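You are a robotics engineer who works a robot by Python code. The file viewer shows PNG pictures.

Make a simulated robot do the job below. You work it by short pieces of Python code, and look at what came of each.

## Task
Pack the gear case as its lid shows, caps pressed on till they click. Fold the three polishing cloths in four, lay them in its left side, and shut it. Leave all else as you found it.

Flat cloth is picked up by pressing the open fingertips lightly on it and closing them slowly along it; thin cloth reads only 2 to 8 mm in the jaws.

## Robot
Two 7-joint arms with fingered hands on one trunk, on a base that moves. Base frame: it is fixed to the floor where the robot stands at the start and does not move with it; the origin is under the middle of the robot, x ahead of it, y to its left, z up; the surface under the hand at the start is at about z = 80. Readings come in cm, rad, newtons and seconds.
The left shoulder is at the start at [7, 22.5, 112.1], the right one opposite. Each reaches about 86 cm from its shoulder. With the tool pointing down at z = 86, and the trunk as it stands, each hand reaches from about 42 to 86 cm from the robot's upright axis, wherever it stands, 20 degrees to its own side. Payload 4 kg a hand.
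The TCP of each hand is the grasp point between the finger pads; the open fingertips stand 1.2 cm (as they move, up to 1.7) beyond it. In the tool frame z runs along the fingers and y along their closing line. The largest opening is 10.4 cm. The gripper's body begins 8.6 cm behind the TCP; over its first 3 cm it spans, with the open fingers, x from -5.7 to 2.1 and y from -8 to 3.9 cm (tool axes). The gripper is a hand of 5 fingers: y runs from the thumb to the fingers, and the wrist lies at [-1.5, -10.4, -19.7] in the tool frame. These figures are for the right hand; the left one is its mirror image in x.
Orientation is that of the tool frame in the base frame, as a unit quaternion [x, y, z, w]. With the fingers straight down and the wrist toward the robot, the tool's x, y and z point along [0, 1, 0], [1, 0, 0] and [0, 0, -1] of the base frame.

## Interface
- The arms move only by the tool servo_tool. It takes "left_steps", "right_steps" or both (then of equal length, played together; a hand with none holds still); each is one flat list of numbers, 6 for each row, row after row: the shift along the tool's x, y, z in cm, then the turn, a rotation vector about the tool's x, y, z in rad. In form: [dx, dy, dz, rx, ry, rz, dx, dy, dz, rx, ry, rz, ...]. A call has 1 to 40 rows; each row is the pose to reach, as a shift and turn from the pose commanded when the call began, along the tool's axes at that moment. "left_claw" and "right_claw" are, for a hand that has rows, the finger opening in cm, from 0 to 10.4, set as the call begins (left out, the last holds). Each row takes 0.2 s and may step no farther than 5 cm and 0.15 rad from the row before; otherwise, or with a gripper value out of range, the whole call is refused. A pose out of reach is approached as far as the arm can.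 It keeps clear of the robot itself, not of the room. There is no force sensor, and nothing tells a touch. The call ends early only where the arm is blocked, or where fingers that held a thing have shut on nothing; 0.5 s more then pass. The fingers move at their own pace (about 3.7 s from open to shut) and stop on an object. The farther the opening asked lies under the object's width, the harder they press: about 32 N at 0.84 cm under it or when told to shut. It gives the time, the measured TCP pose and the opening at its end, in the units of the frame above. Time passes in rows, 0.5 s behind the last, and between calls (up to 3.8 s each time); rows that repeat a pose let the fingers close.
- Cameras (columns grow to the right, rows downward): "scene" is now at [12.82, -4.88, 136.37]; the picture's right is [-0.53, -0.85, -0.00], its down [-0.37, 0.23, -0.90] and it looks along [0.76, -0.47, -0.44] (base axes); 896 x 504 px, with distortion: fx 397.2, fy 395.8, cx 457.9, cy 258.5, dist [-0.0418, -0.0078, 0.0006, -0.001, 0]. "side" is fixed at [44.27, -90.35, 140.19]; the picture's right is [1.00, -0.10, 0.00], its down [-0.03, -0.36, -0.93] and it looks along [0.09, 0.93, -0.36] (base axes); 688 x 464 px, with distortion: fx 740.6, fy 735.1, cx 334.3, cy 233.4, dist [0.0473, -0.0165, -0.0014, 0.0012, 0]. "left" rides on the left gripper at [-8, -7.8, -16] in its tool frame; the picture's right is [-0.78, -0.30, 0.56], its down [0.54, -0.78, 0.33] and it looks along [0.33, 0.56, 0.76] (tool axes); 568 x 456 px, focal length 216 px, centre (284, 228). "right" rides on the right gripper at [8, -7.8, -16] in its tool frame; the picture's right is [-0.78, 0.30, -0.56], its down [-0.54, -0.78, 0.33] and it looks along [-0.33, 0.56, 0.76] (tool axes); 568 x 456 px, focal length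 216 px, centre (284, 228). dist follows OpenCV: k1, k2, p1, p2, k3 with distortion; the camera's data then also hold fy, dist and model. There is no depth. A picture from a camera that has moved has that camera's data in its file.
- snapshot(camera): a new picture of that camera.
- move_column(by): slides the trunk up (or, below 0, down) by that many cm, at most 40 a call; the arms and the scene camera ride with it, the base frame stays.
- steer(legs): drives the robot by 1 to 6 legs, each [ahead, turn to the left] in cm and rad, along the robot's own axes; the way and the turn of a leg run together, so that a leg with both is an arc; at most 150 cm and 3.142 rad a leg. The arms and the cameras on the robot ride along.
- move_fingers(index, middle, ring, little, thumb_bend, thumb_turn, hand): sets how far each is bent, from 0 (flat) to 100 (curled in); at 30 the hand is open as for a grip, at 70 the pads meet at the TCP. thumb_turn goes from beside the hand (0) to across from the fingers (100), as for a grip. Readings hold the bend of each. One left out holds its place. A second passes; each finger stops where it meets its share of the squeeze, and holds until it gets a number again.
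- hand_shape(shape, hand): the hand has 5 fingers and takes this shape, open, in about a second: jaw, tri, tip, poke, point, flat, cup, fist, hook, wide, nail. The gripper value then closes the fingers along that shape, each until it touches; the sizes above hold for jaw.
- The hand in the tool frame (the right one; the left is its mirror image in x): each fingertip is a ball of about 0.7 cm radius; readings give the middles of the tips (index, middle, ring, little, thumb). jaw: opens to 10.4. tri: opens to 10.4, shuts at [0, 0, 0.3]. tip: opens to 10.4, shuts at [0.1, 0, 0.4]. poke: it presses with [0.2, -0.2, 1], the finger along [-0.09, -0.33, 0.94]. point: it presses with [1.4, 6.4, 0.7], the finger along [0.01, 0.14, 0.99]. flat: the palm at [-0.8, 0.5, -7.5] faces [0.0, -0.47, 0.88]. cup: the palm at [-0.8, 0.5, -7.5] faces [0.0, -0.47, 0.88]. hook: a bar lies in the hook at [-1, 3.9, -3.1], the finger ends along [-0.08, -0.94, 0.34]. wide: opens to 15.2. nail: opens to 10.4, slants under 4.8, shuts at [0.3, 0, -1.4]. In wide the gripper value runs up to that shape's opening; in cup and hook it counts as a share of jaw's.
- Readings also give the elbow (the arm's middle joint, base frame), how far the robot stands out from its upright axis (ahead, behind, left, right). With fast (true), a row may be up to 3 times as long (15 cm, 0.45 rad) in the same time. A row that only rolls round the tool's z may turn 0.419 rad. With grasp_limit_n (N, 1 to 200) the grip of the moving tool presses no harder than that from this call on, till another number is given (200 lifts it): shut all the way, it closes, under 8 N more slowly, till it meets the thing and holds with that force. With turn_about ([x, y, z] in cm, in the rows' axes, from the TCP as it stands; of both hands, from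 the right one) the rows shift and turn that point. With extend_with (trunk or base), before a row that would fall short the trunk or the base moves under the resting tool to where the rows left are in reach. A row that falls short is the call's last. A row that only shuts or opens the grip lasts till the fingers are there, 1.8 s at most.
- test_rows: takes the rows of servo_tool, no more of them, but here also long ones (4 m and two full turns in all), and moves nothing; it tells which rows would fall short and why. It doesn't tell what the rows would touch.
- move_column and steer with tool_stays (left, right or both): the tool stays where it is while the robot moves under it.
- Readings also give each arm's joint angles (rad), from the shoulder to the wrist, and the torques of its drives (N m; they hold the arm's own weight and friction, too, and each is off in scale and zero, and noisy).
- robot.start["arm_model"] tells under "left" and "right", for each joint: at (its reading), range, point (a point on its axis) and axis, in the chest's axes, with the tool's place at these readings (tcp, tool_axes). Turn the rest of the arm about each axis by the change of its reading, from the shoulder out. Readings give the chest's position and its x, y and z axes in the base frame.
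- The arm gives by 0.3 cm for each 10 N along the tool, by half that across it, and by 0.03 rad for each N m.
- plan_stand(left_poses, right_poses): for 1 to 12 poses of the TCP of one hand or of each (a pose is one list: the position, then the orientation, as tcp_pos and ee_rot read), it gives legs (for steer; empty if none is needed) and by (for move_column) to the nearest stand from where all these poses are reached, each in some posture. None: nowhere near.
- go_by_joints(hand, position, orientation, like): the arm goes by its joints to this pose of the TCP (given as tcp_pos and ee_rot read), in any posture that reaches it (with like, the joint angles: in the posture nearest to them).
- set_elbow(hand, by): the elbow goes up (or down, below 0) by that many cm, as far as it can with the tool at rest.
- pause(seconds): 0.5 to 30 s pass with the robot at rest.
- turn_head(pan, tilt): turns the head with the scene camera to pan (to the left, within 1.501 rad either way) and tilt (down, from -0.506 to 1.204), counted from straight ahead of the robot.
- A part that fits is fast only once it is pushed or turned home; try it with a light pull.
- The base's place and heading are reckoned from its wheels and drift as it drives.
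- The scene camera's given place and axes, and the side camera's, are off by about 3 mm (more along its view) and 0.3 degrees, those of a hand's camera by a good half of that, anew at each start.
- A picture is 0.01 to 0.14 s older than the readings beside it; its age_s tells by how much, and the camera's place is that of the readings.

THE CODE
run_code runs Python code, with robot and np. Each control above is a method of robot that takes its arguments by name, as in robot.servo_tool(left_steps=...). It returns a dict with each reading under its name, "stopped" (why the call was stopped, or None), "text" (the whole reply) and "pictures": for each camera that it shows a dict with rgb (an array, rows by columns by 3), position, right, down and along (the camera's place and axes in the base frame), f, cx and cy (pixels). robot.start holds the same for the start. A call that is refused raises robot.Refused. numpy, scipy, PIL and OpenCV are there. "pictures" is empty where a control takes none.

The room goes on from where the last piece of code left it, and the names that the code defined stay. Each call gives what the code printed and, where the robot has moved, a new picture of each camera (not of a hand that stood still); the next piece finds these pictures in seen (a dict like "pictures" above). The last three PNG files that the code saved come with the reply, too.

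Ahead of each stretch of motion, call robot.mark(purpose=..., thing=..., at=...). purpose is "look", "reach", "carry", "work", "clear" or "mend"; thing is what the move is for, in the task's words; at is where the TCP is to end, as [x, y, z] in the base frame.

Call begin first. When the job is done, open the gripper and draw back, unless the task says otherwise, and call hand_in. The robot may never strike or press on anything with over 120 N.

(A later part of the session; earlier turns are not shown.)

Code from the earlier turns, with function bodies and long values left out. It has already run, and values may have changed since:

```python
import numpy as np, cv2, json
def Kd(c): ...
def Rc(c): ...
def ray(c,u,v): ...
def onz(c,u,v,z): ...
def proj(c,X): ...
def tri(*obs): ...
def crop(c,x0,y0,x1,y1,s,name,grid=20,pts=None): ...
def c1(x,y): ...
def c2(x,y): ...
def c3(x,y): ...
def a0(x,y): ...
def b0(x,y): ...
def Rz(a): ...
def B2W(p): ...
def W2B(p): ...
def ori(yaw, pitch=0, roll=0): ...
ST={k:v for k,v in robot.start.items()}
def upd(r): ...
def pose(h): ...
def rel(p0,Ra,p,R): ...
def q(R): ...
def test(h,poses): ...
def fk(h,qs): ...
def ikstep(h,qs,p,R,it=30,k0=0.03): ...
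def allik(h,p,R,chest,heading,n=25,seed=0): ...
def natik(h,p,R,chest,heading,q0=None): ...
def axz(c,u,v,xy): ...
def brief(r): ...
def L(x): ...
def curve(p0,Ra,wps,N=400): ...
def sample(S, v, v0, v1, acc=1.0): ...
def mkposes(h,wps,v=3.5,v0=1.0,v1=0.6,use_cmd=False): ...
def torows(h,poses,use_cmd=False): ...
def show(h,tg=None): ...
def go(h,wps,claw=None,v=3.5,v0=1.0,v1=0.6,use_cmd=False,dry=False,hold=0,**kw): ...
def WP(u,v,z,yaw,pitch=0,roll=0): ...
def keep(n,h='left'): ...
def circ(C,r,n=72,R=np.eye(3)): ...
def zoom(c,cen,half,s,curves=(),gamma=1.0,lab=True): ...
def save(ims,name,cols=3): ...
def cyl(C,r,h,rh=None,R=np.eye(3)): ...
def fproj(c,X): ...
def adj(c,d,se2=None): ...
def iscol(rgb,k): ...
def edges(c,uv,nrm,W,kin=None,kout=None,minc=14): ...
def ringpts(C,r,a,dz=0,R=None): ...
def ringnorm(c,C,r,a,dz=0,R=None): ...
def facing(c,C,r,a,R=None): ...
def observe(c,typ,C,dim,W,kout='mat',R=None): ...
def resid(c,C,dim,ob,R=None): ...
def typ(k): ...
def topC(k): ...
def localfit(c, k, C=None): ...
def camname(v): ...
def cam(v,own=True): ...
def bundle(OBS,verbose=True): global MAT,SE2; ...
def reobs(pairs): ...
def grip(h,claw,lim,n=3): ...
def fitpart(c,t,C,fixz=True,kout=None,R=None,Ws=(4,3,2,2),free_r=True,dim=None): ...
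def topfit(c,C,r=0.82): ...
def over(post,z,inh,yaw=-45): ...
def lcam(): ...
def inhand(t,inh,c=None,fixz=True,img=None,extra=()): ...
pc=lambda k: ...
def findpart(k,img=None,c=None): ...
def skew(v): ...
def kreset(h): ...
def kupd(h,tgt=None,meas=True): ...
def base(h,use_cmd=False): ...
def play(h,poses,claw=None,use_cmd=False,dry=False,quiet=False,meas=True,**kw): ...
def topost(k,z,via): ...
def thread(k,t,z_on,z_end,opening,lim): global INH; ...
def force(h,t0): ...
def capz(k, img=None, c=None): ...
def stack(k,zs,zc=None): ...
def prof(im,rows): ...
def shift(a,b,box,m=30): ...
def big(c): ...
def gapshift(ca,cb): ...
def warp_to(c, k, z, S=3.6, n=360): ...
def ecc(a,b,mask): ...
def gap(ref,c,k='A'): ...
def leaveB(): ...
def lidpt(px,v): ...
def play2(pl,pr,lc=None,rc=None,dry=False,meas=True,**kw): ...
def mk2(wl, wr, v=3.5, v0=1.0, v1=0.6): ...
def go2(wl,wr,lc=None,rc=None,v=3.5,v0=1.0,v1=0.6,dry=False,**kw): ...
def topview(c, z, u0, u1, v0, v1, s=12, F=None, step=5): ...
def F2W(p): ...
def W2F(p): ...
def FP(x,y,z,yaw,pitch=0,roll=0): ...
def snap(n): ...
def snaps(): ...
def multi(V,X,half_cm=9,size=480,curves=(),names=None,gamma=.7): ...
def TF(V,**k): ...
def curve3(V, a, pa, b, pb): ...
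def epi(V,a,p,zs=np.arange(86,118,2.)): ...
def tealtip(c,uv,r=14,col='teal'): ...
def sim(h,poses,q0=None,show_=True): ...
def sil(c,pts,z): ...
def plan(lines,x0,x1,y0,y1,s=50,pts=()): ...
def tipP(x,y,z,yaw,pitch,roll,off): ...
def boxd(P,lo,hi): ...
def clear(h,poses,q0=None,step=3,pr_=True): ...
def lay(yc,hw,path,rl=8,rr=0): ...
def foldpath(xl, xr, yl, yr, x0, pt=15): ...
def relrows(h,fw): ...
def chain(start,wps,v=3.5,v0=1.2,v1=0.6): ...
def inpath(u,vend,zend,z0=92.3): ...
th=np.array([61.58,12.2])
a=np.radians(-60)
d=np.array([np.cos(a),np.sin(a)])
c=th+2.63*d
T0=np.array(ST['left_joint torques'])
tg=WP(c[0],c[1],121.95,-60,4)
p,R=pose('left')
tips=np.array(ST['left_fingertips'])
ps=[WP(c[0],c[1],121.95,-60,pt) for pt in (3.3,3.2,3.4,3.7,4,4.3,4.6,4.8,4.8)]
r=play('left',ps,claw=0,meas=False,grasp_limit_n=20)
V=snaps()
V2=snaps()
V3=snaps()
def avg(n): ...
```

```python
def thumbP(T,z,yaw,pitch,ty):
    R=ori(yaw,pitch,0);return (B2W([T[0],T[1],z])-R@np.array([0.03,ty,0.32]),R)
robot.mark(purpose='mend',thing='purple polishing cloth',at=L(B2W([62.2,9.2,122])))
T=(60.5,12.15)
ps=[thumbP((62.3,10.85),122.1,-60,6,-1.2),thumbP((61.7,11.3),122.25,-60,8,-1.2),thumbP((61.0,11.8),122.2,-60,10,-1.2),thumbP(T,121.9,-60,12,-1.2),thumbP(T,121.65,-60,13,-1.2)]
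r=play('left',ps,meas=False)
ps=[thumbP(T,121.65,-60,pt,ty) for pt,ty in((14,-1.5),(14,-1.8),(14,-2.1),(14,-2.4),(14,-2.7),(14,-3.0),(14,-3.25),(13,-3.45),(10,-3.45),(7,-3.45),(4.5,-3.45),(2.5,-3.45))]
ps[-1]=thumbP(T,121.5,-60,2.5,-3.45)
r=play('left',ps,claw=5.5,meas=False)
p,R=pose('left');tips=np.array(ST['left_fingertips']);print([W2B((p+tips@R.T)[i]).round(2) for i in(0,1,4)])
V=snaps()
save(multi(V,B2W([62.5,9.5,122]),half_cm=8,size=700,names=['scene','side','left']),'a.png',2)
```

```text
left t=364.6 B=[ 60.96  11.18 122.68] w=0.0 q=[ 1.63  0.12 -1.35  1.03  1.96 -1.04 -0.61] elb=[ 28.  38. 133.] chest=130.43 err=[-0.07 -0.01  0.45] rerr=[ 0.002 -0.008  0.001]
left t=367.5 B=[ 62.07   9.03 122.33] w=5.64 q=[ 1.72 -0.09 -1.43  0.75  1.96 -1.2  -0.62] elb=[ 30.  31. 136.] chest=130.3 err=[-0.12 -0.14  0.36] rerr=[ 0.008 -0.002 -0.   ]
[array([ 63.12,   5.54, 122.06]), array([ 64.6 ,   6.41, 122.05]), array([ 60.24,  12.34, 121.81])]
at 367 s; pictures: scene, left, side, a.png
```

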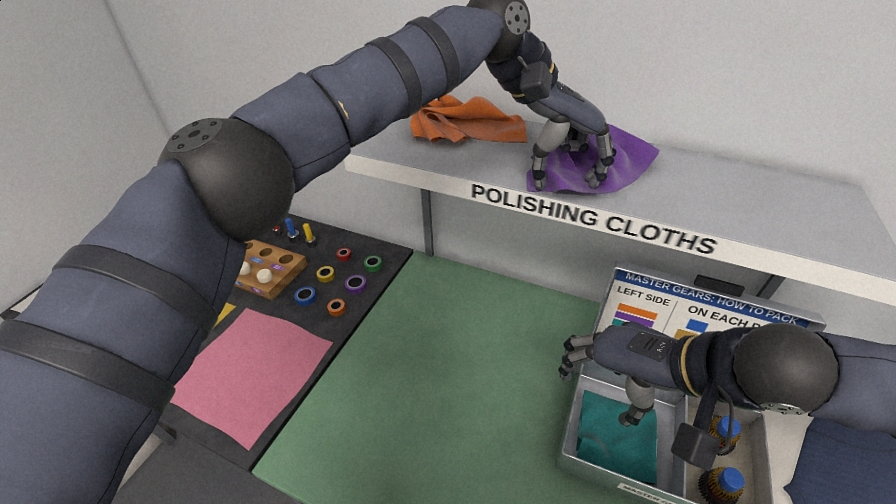

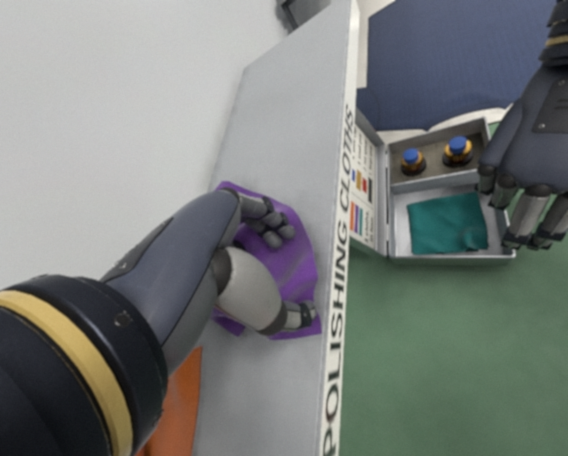

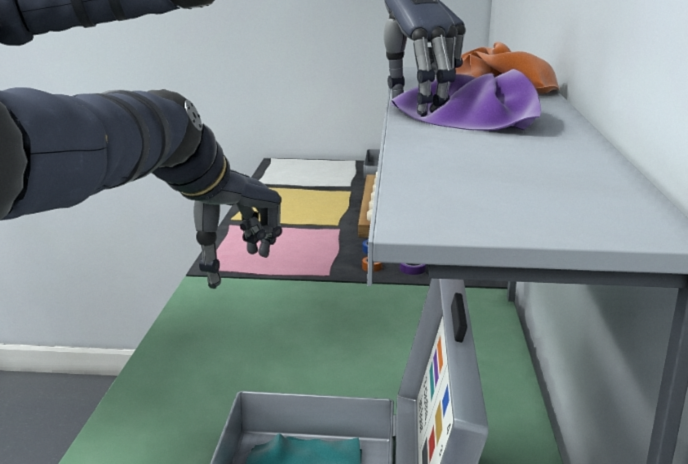

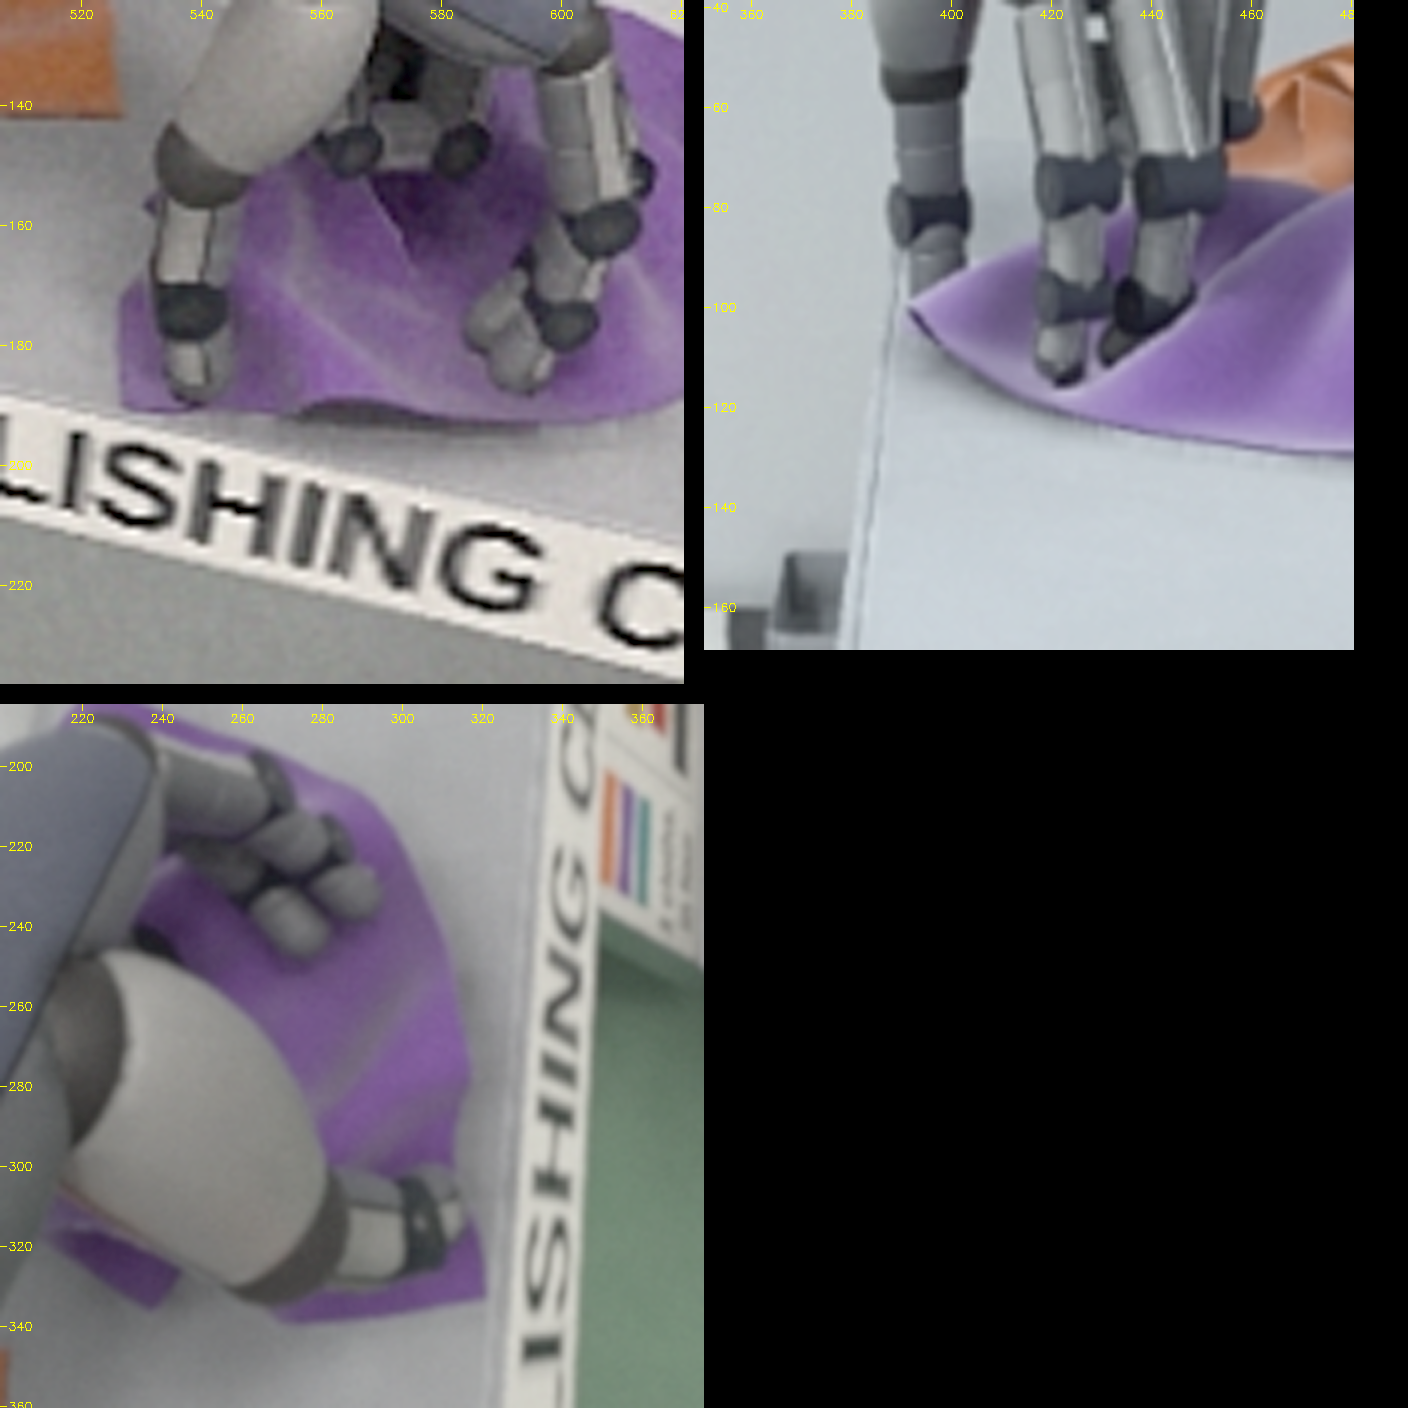

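```python
def fingP(M,z,yaw,pitch,off=(0.0,3.5,0.4)):
    R=ori(yaw,pitch,0);return (B2W([M[0],M[1],z])-R@np.array(off),R)
p,R=base('left');m0=W2B(p+R@np.array([0,3.5,0.4]));print(m0)
wl=[fingP((m0[0]-4.1*t,m0[1]+0.6*t),m0[2]-0.13*min(1,3*t),-60+16*t,2.5-2.7*min(1,2*t)) for t in (0.08,0.2,0.35,0.5,0.65,0.8,0.92,1)]
e=wl[-1];wl+=[(e[0]+B2W([0,0,0.6]),e[1]),(e[0]+B2W([-0.2,0,1.8]),e[1])]
pl=wl+chain(wl[-1],[WP(53,10,127,-25,25),WP(47.5,8,125,5,55)],v=4.0,v0=1.5,v1=0.8)
pr=mkposes('right',[FP(40,-22,104,35,0,25),FP(40,-26,103,12,0,72)],v=3.5)
play2(pl,pr,dry=True);clear('left',pl,step=4);clear('right',pr)
```

```text
[ 63.94745658   6.11883004 121.72323088]
23 rows ['every row is in reach']
0 [ 60.5 -15.7 122. ] [ 1.71 -0.07 -1.43  0.79  1.94 -1.18 -0.58] e 0.0 elbB [ 29.  32. 135.] shelf 4.8 lid 21.1
4 [ 57.9 -14.6 122. ] [ 1.74  0.04 -1.47  1.08  1.81 -1.12 -0.22] e 0.0 elbB [ 28.  35. 136.] shelf 4.8 lid 21.5
8 [ 56.3 -14.  122.6] [ 1.76  0.1  -1.48  1.22  1.72 -1.1  -0.02] e 0.0 elbB [ 27.  37. 137.] shelf 5.4 lid 22.4
12 [ 54.5 -12.5 126.1] [ 1.81  0.29 -1.48  1.59  1.46 -0.91  0.42] e 0.0 elbB [ 24.  42. 138.] shelf 9.3 lid 27.4
16 [ 50.9 -11.  126.9] [ 1.74  0.4  -1.51  2.08  0.57 -1.09  1.33] e 0.0 elbB [ 22.  45. 136.] shelf 12.6 lid 30.6
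20 [ 47.6 -11.1 125.6] [ 1.61  0.21 -1.62  2.24  0.04 -1.66  1.62] e 0.0 elbB [ 26.  40. 132.] shelf 14.8 lid 31.0
22 [ 46.8 -11.2 125. ] [ 1.57  0.14 -1.66  2.23 -0.08 -1.79  1.63] e 0.0 elbB [ 27.  38. 130.] shelf 15.2 lid 30.8
left min clearance [ 4.8 21.1]
0 [ 38.2 -18.7 104.9] [ 1.5   1.36 -1.78  2.45  1.02 -0.73  0.55] e 0.0 elbB [ 35. -44. 129.] shelf 10.8 lid 17.8
3 [ 39.8 -21.3 104.2] [ 1.47  1.4  -1.76  2.21  1.62 -0.64  0.15] e 0.0 elbB [ 34. -45. 129.] shelf 7.5 lid 13.0
6 [ 40.2 -23.3 103.7] [ 1.32  1.45 -1.7   2.04  2.21 -0.59 -0.25] e 0.0 elbB [ 33. -46. 129.] shelf 4.4 lid 10.2
9 [ 40.2 -24.9 103.2] [ 1.09  1.47 -1.63  1.9   2.8  -0.61 -0.65] e 0.0 elbB [ 32. -47. 128.] shelf 5.0 lid 8.5
12 [ 40.1 -25.8 103. ] [ 0.63  1.46 -1.26  1.81  2.86 -0.71 -0.79] e 4.1 elbB [ 31. -47. 126.] shelf 7.8 lid 7.9
14 [ 40. -26. 103.] [ 0.2   1.42 -0.81  1.79  2.86 -0.74 -0.75] e 3.8 elbB [ 30. -47. 124.] shelf 8.1 lid 7.9
right min clearance [4.  7.9]
at 367 s; pictures: scene, side
```

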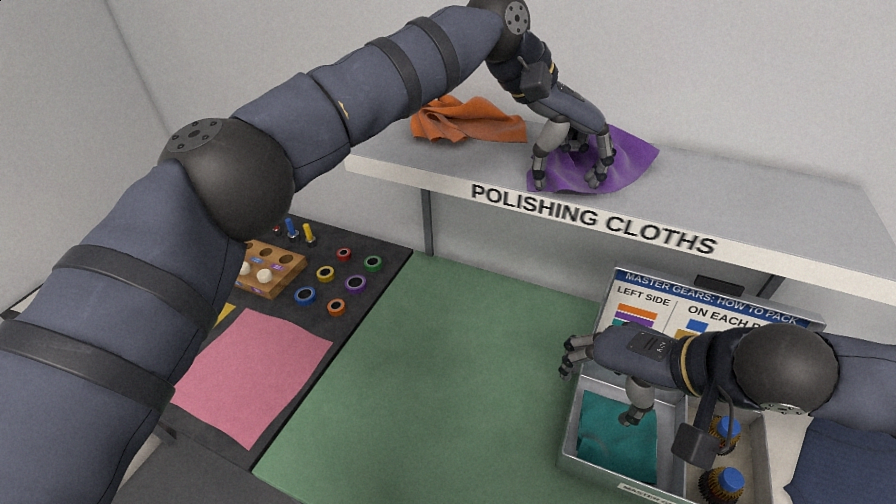

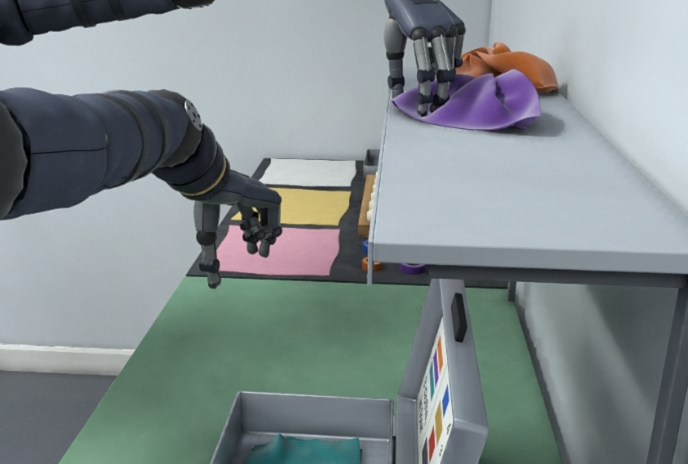

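```python
pl=wl+chain(wl[-1],[WP(54,10,126,-30,22),WP(49.5,11.5,124.5,-18,45)],v=3.5,v0=1.5,v1=0.8)
clear('left',pl,step=4)
robot.mark(purpose='work',thing='purple polishing cloth',at=L(pl[-1][0]))
r=play('left',pl)
V=snaps()
save(multi(V,B2W([57,9.5,121]),half_cm=9,size=700),'a.png',2)
```

```text
0 [ 60.5 -15.7 122. ] [ 1.71 -0.07 -1.43  0.79  1.94 -1.18 -0.58] e 0.0 elbB [ 29.  32. 135.] shelf 4.8 lid 21.1
4 [ 57.9 -14.6 122. ] [ 1.74  0.04 -1.47  1.08  1.81 -1.12 -0.22] e 0.0 elbB [ 28.  35. 136.] shelf 4.8 lid 21.5
8 [ 56.3 -14.  122.6] [ 1.76  0.1  -1.48  1.22  1.72 -1.1  -0.02] e 0.0 elbB [ 27.  37. 137.] shelf 5.4 lid 22.4
12 [ 54.9 -12.9 125.5] [ 1.78  0.27 -1.47  1.54  1.5  -0.91  0.34] e 0.0 elbB [ 24.  42. 137.] shelf 8.6 lid 26.6
16 [ 52.  -10.5 125.7] [ 1.66  0.48 -1.47  2.01  0.71 -0.85  1.09] e 0.0 elbB [ 20.  47. 133.] shelf 10.8 lid 29.6
20 [ 50.1  -8.8 124.5] [ 1.44  0.53 -1.42  2.22  0.22 -1.01  1.32] e 0.0 elbB [ 19.  48. 127.] shelf 12.2 lid 30.7
left min clearance [ 4.8 21.1]
left t=372.4 B=[ 49.49  11.51 124.52] w=5.58 q=[ 1.58  0.54 -1.55  2.22  0.19 -0.99  1.46] elb=[ 19.  49. 131.] chest=130.24 err=[-0.01  0.01  0.02] rerr=[ 0.004 -0.004  0.001]
at 372 s; pictures: scene, left, side, a.png
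```

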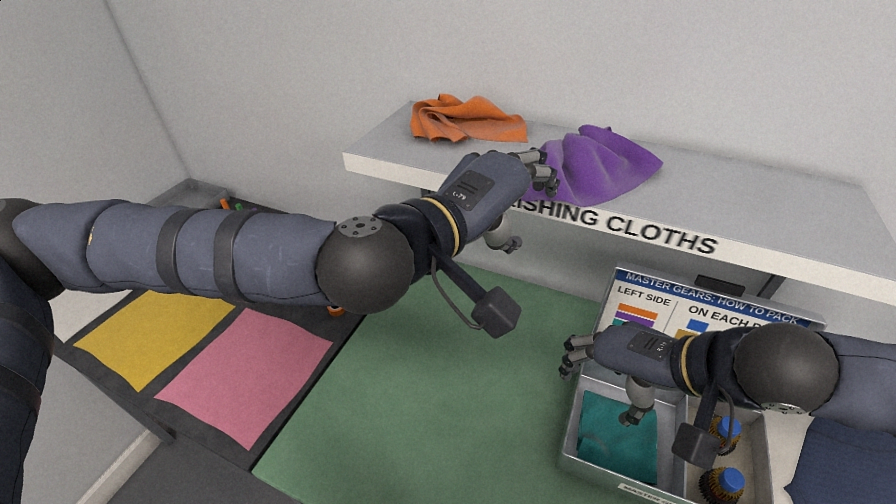

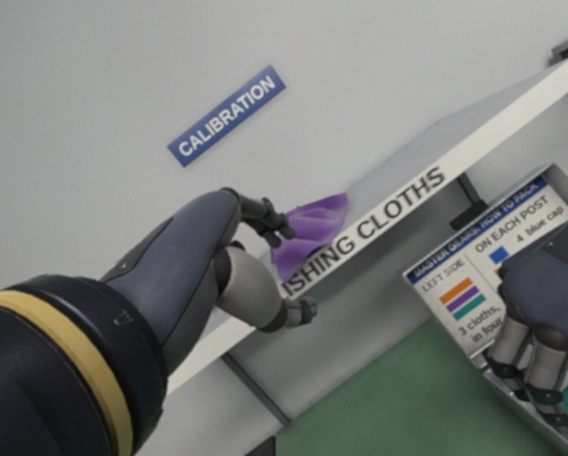

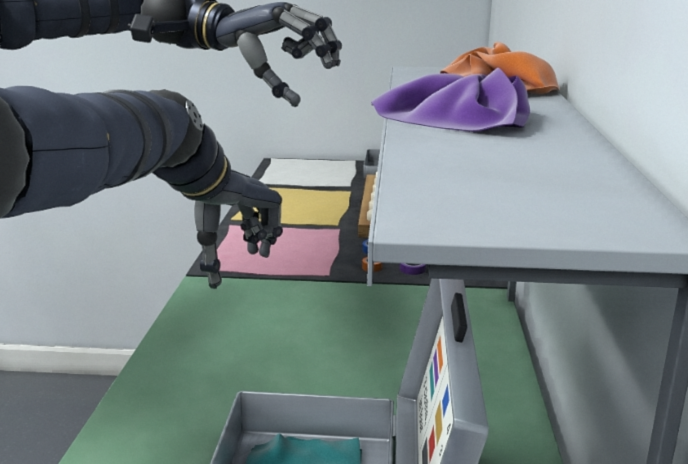

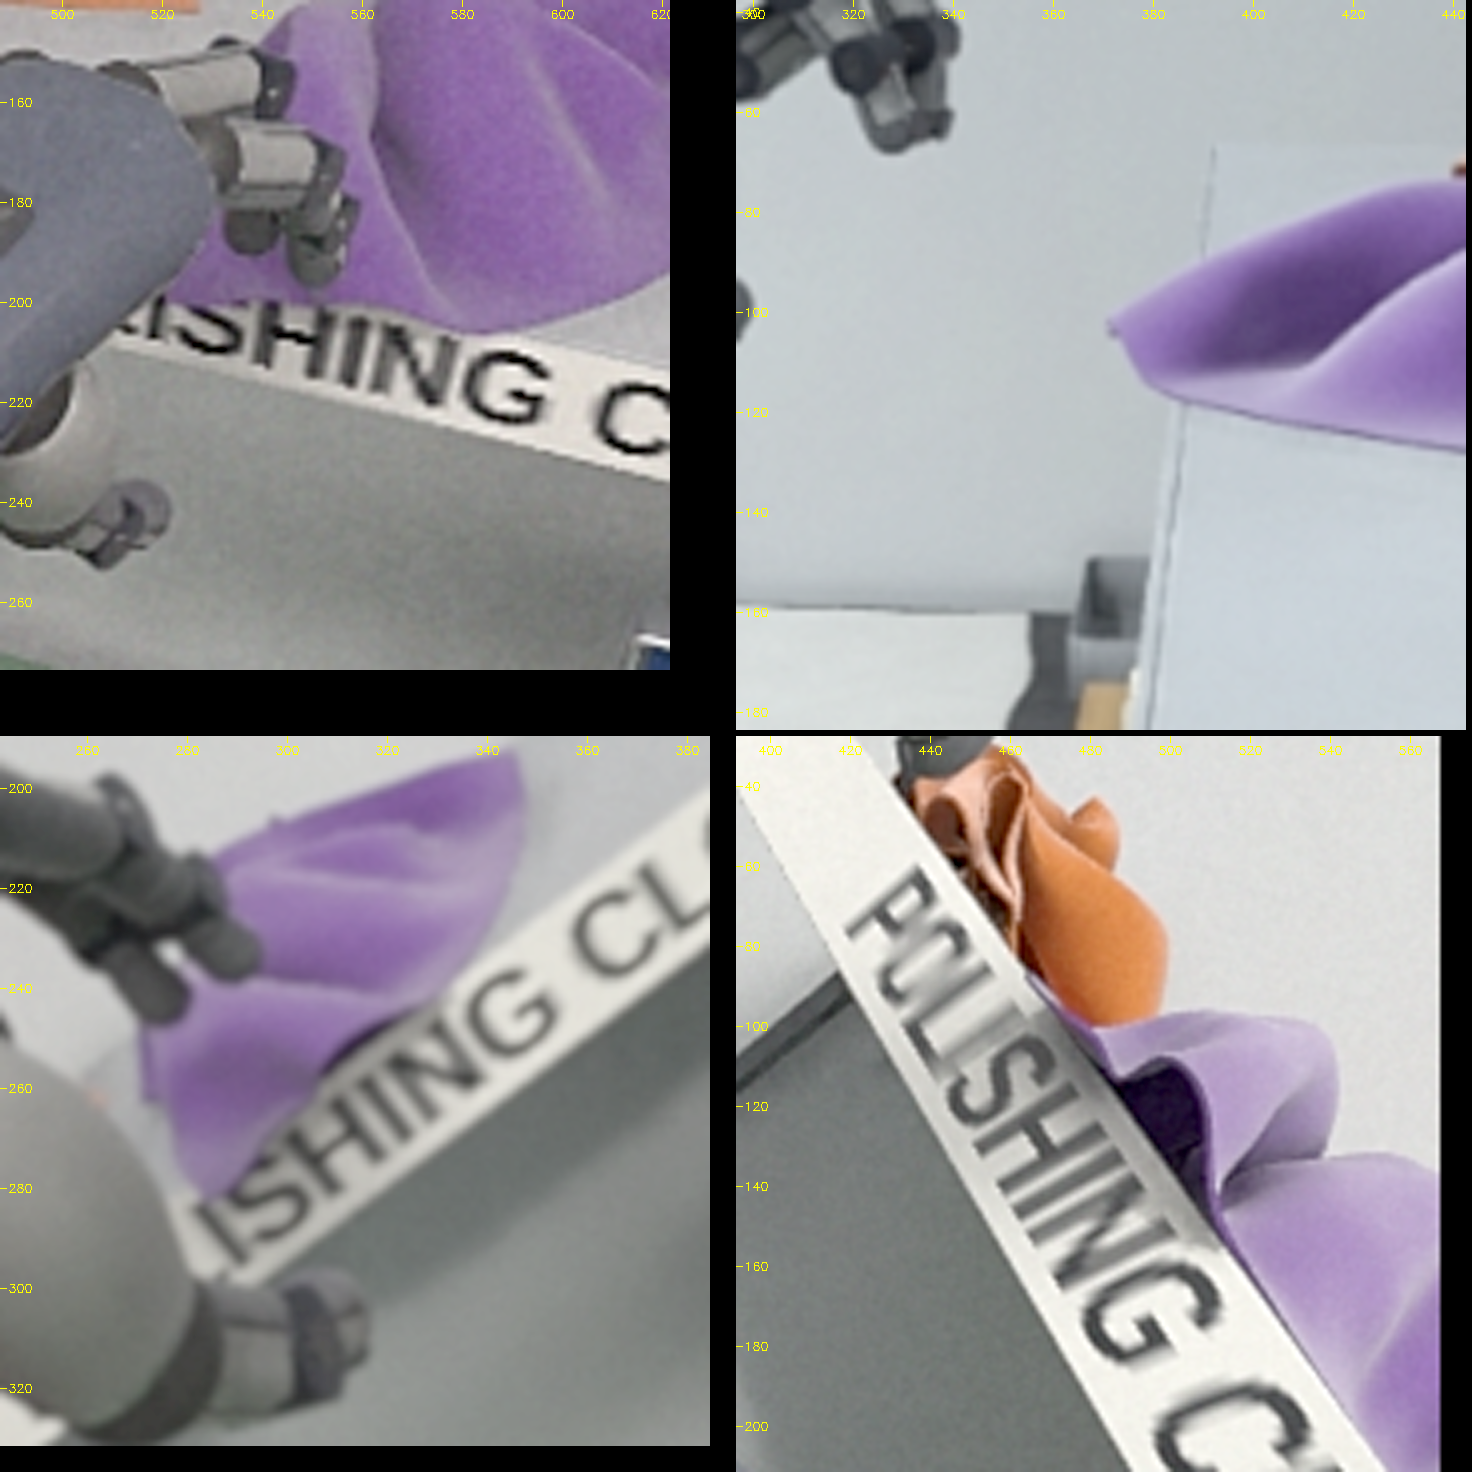

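```python
V=snaps()
save([zoom(V['scene'],(555,190),40,9,gamma=.7),zoom(V['side'],(395,105),36,10,gamma=.7),zoom(V['left'],(300,255),36,10,gamma=.8),zoom(V['right'],(492,120),45,8,gamma=.7)],'a.png',2)
def TB(V,**k):
    X,e=tri(*[(V[n],*k[n]) for n in k]);print('B',W2B(X).round(2),e);return X
def curveB(V,a,pa,b,pb):
    pb=np.array(pb,float);t=np.linspace(0,len(pb)-1,120);q_=np.c_[np.interp(t,range(len(pb)),pb[:,0]),np.interp(t,range(len(pb)),pb[:,1])];o=[]
    for p in pa:
        rs=[tri((V[a],*p),(V[b],*x)) for x in q_];i=int(np.argmin([r[1][0] for r in rs]));o.append(rs[i][0]);print(p,W2B(rs[i][0]).round(1),rs[i][1][0])
    return np.array(o)
TB(V,side=(371,105),left=(283,284),right=(463,87))
e=curveB(V,'scene',[(524,200),(532,200),(540,200),(548,200),(556,200.5),(564,201.5),(572,204),(580,206),(590,205)],'right',[(463,87),(474,98),(483,105),(486,112),(492,111),(498,108),(505,111),(509,122),(510,136),(513,152),(525,172)])
print('left edge');e2=curveB(V,'left',[(279,276),(276,266),(274,256)],'right',[(463,87),(470,94),(480,101),(495,99)])
```

```text
B [ 56.89  14.35 121.  ] [0.24, 0.1, 0.15]
(524, 200) [ 56.6  13.7 121.2] 0.0
(532, 200) [ 56.9  12.6 121.3] 0.02
(540, 200) [ 57.1  11.6 121.5] 0.01
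(548, 200) [ 57.5  10.6 121.4] 0.0
(556, 200.5) [ 56.6   9.5 122.2] 0.01
(564, 201.5) [ 56.7   8.5 122.3] 0.0
(572, 204) [ 57.    7.4 122. ] 0.02
(580, 206) [ 57.5   6.4 121.6] 0.02
(590, 205) [ 58.8   5.2 121.3] 0.02
left edge
(279, 276) [ 59.4  14.6 121.4] 0.0
(276, 266) [ 61.4  14.4 122.3] 0.01
(274, 256) [ 61.9  14.  123.2] 0.43
at 372 s; pictures: a.png
```

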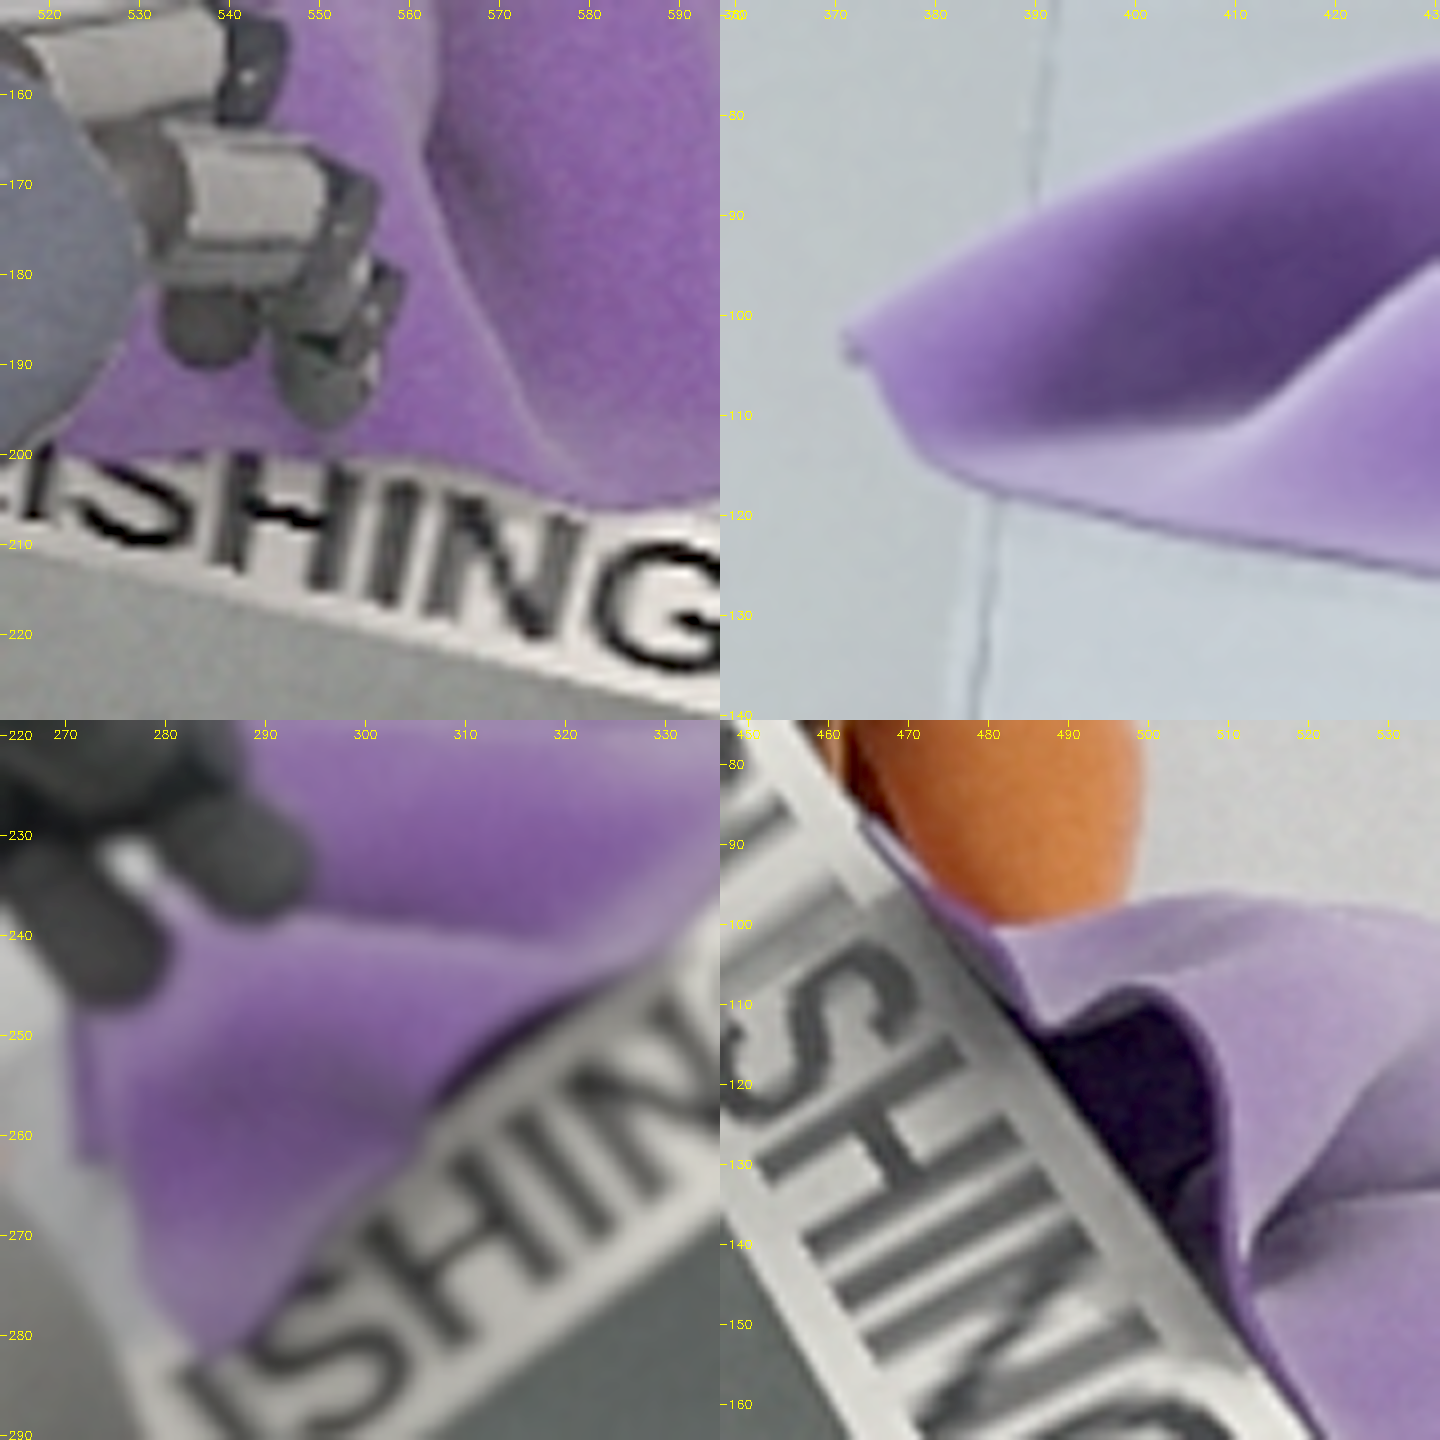

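```python
tips=np.array(ST['left_fingertips']);offF=tips[:2].mean(0);print(offF,tips[4])
vv=11.7
wps=[fingP((57.0,vv),125.6,-6,45,offF),fingP((60.9,vv),124.0,0,45,offF),fingP((61.3,vv),122.6,0,45,offF)]
pl=mkposes('left',wps,v=2.2,v0=1.0,v1=0.7)
pl+=[fingP((u,vv),z,0,45,offF) for u,z in((61.3,122.1),(61.3,121.7),(61.0,121.65),(60.4,121.65),(59.8,121.65),(59.2,121.65),(58.7,121.75),(58.3,122.2),(57.7,122.3),(57.2,122.2))]
clear('left',pl,step=4)
print([W2B(p+R@tips[4]).round(1).tolist() for p,R in pl])
play('left',pl,dry=True)
```

```text
[0.045 3.43  0.39 ] [-0.02 -3.62  0.36]
0 [ 51.   -9.  124.4] [ 1.57  0.51 -1.55  2.2   0.19 -1.04  1.46] e 0.0 elbB [ 20.  48. 130.] shelf 11.5 lid 30.2
4 [ 57.6 -11.8 122.3] [ 1.51  0.28 -1.55  1.93  0.1  -1.24  1.49] e 0.0 elbB [ 25.  43. 128.] shelf 5.4 lid 24.8
8 [ 58.5 -12.2 119.6] [ 1.43  0.26 -1.56  1.88  0.02 -1.24  1.5 ] e 0.0 elbB [ 25.  42. 126.] shelf 2.6 lid 22.3
12 [ 56.6 -11.3 119.5] [ 1.4   0.28 -1.54  1.96  0.   -1.3   1.48] e 0.0 elbB [ 25.  42. 125.] shelf 4.2 lid 23.2
16 [ 54.7 -10.6 120.1] [ 1.38  0.3  -1.51  2.04  0.   -1.35  1.45] e 0.0 elbB [ 24.  43. 124.] shelf 6.2 lid 24.7
left min clearance [ 2.6 22.3]
[[48.2, 12.3, 121.6], [49.7, 12.3, 121.3], [51.4, 12.2, 120.8], [53.3, 12.0, 120.3], [55.3, 11.7, 119.5], [56.1, 11.6, 118.6], [56.3, 11.6, 117.6], [56.3, 11.6, 117.1], [56.3, 11.6, 116.7], [56.0, 11.6, 116.7], [55.4, 11.6, 116.7], [54.8, 11.6, 116.7], [54.2, 11.6, 116.7], [53.7, 11.6, 116.8], [53.3, 11.6, 117.2], [52.7, 11.6, 117.3], [52.2, 11.6, 117.2]]
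17 rows every row is in reach
at 372 s; pictures: scene, side
```

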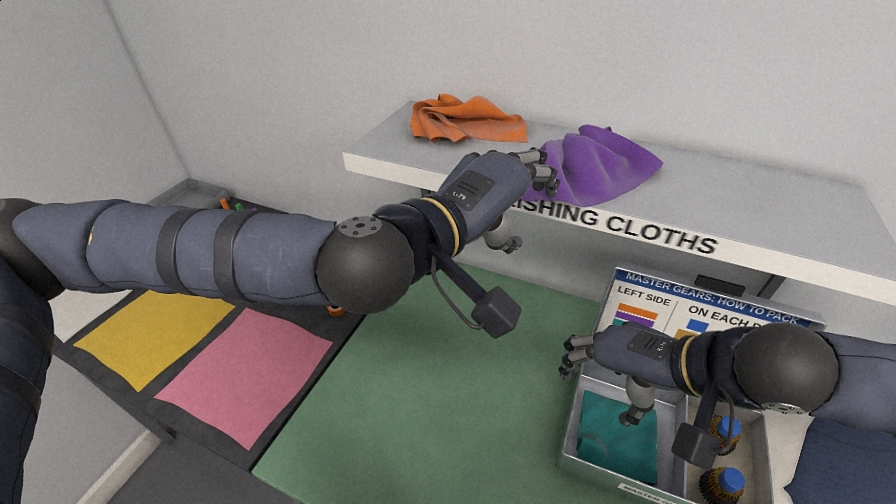

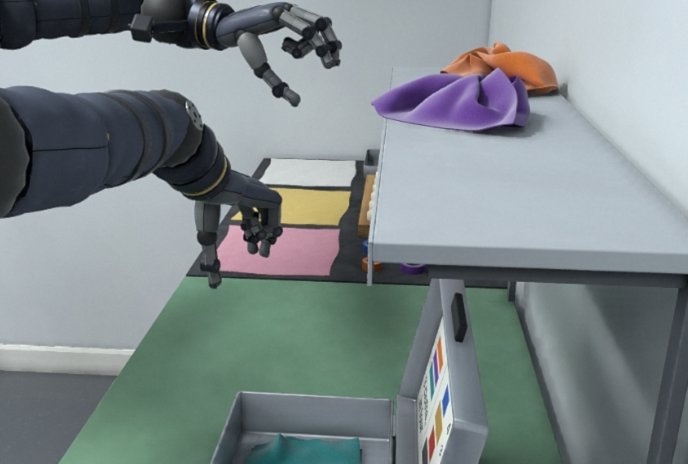

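```python
robot.mark(purpose='reach',thing='purple polishing cloth',at=L(pl[-1][0]))
r=play('left',pl)
V=snaps()
save(multi(V,B2W([56.5,11.7,121]),half_cm=7,size=700),'a.png',2)
```

```text
left t=376.2 B=[ 54.49  11.63 120.04] w=5.54 q=[ 1.48  0.3  -1.61  2.04  0.03 -1.35  1.55] elb=[ 24.  43. 127.] chest=130.25 err=[-0.01 -0.03 -0.01] rerr=[ 0.001 -0.001 -0.   ]
at 376 s; pictures: scene, left, side, a.png
```

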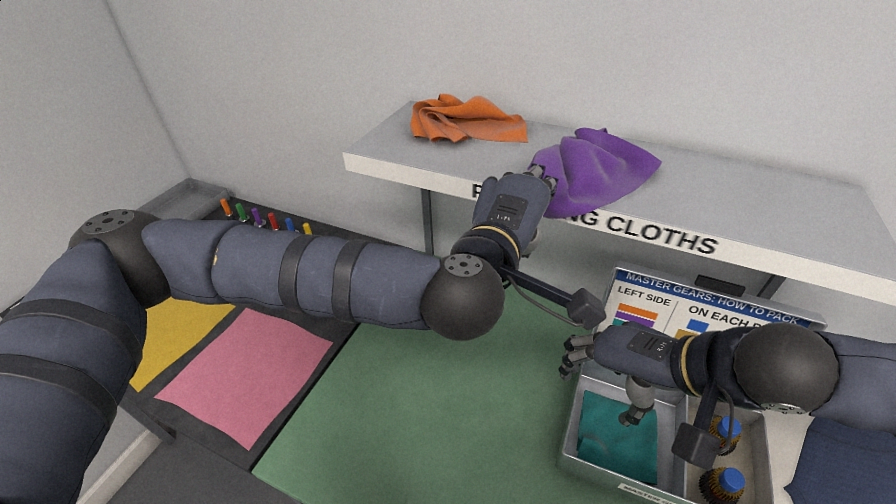

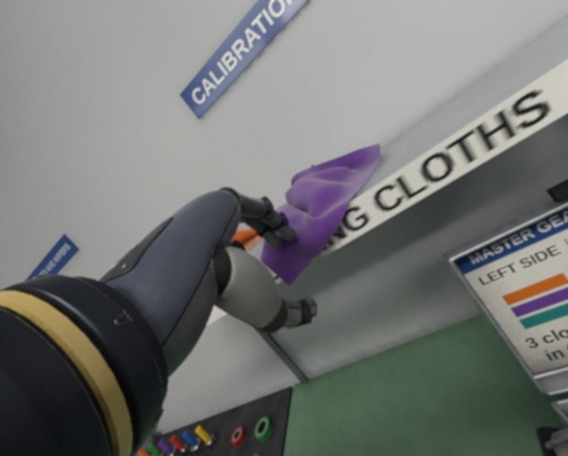

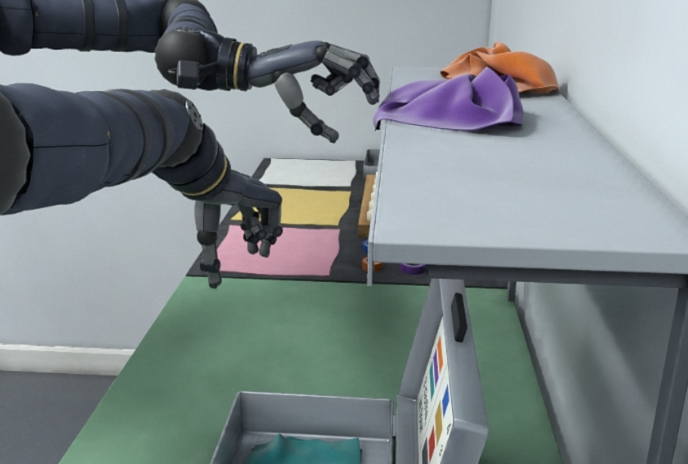

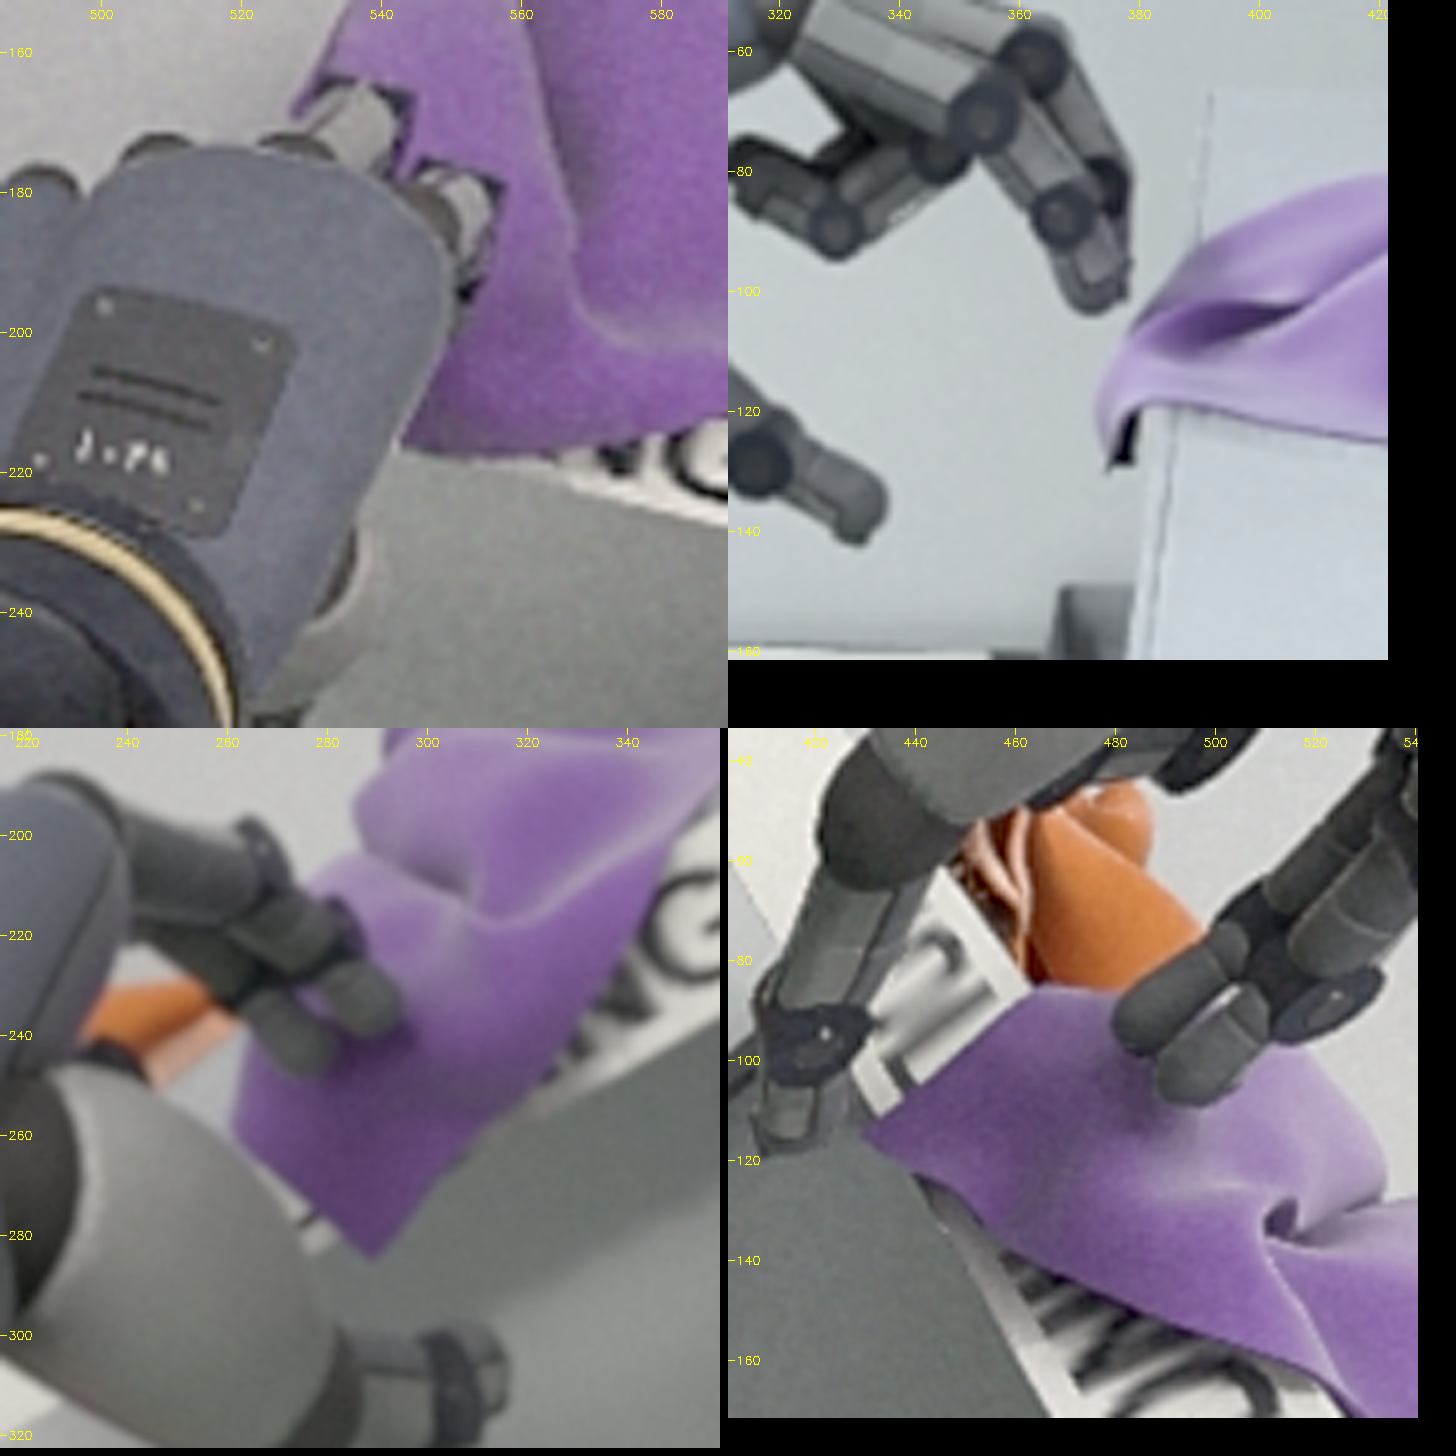

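```python
V=snaps()
TB(V,side=(375,130),left=(289,285),right=(429,115))
save([zoom(V['scene'],(590,170),76,5,gamma=.7),zoom(V['side'],(450,105),85,5,gamma=.7),zoom(V['left'],(315,215),76,5,gamma=.8),zoom(V['right'],(490,140),76,5,gamma=.7)],'a.png',2)
```

```text
B [ 57.45  14.38 117.49] [0.04, 0.06, 0.09]
at 376 s; pictures: a.png
```

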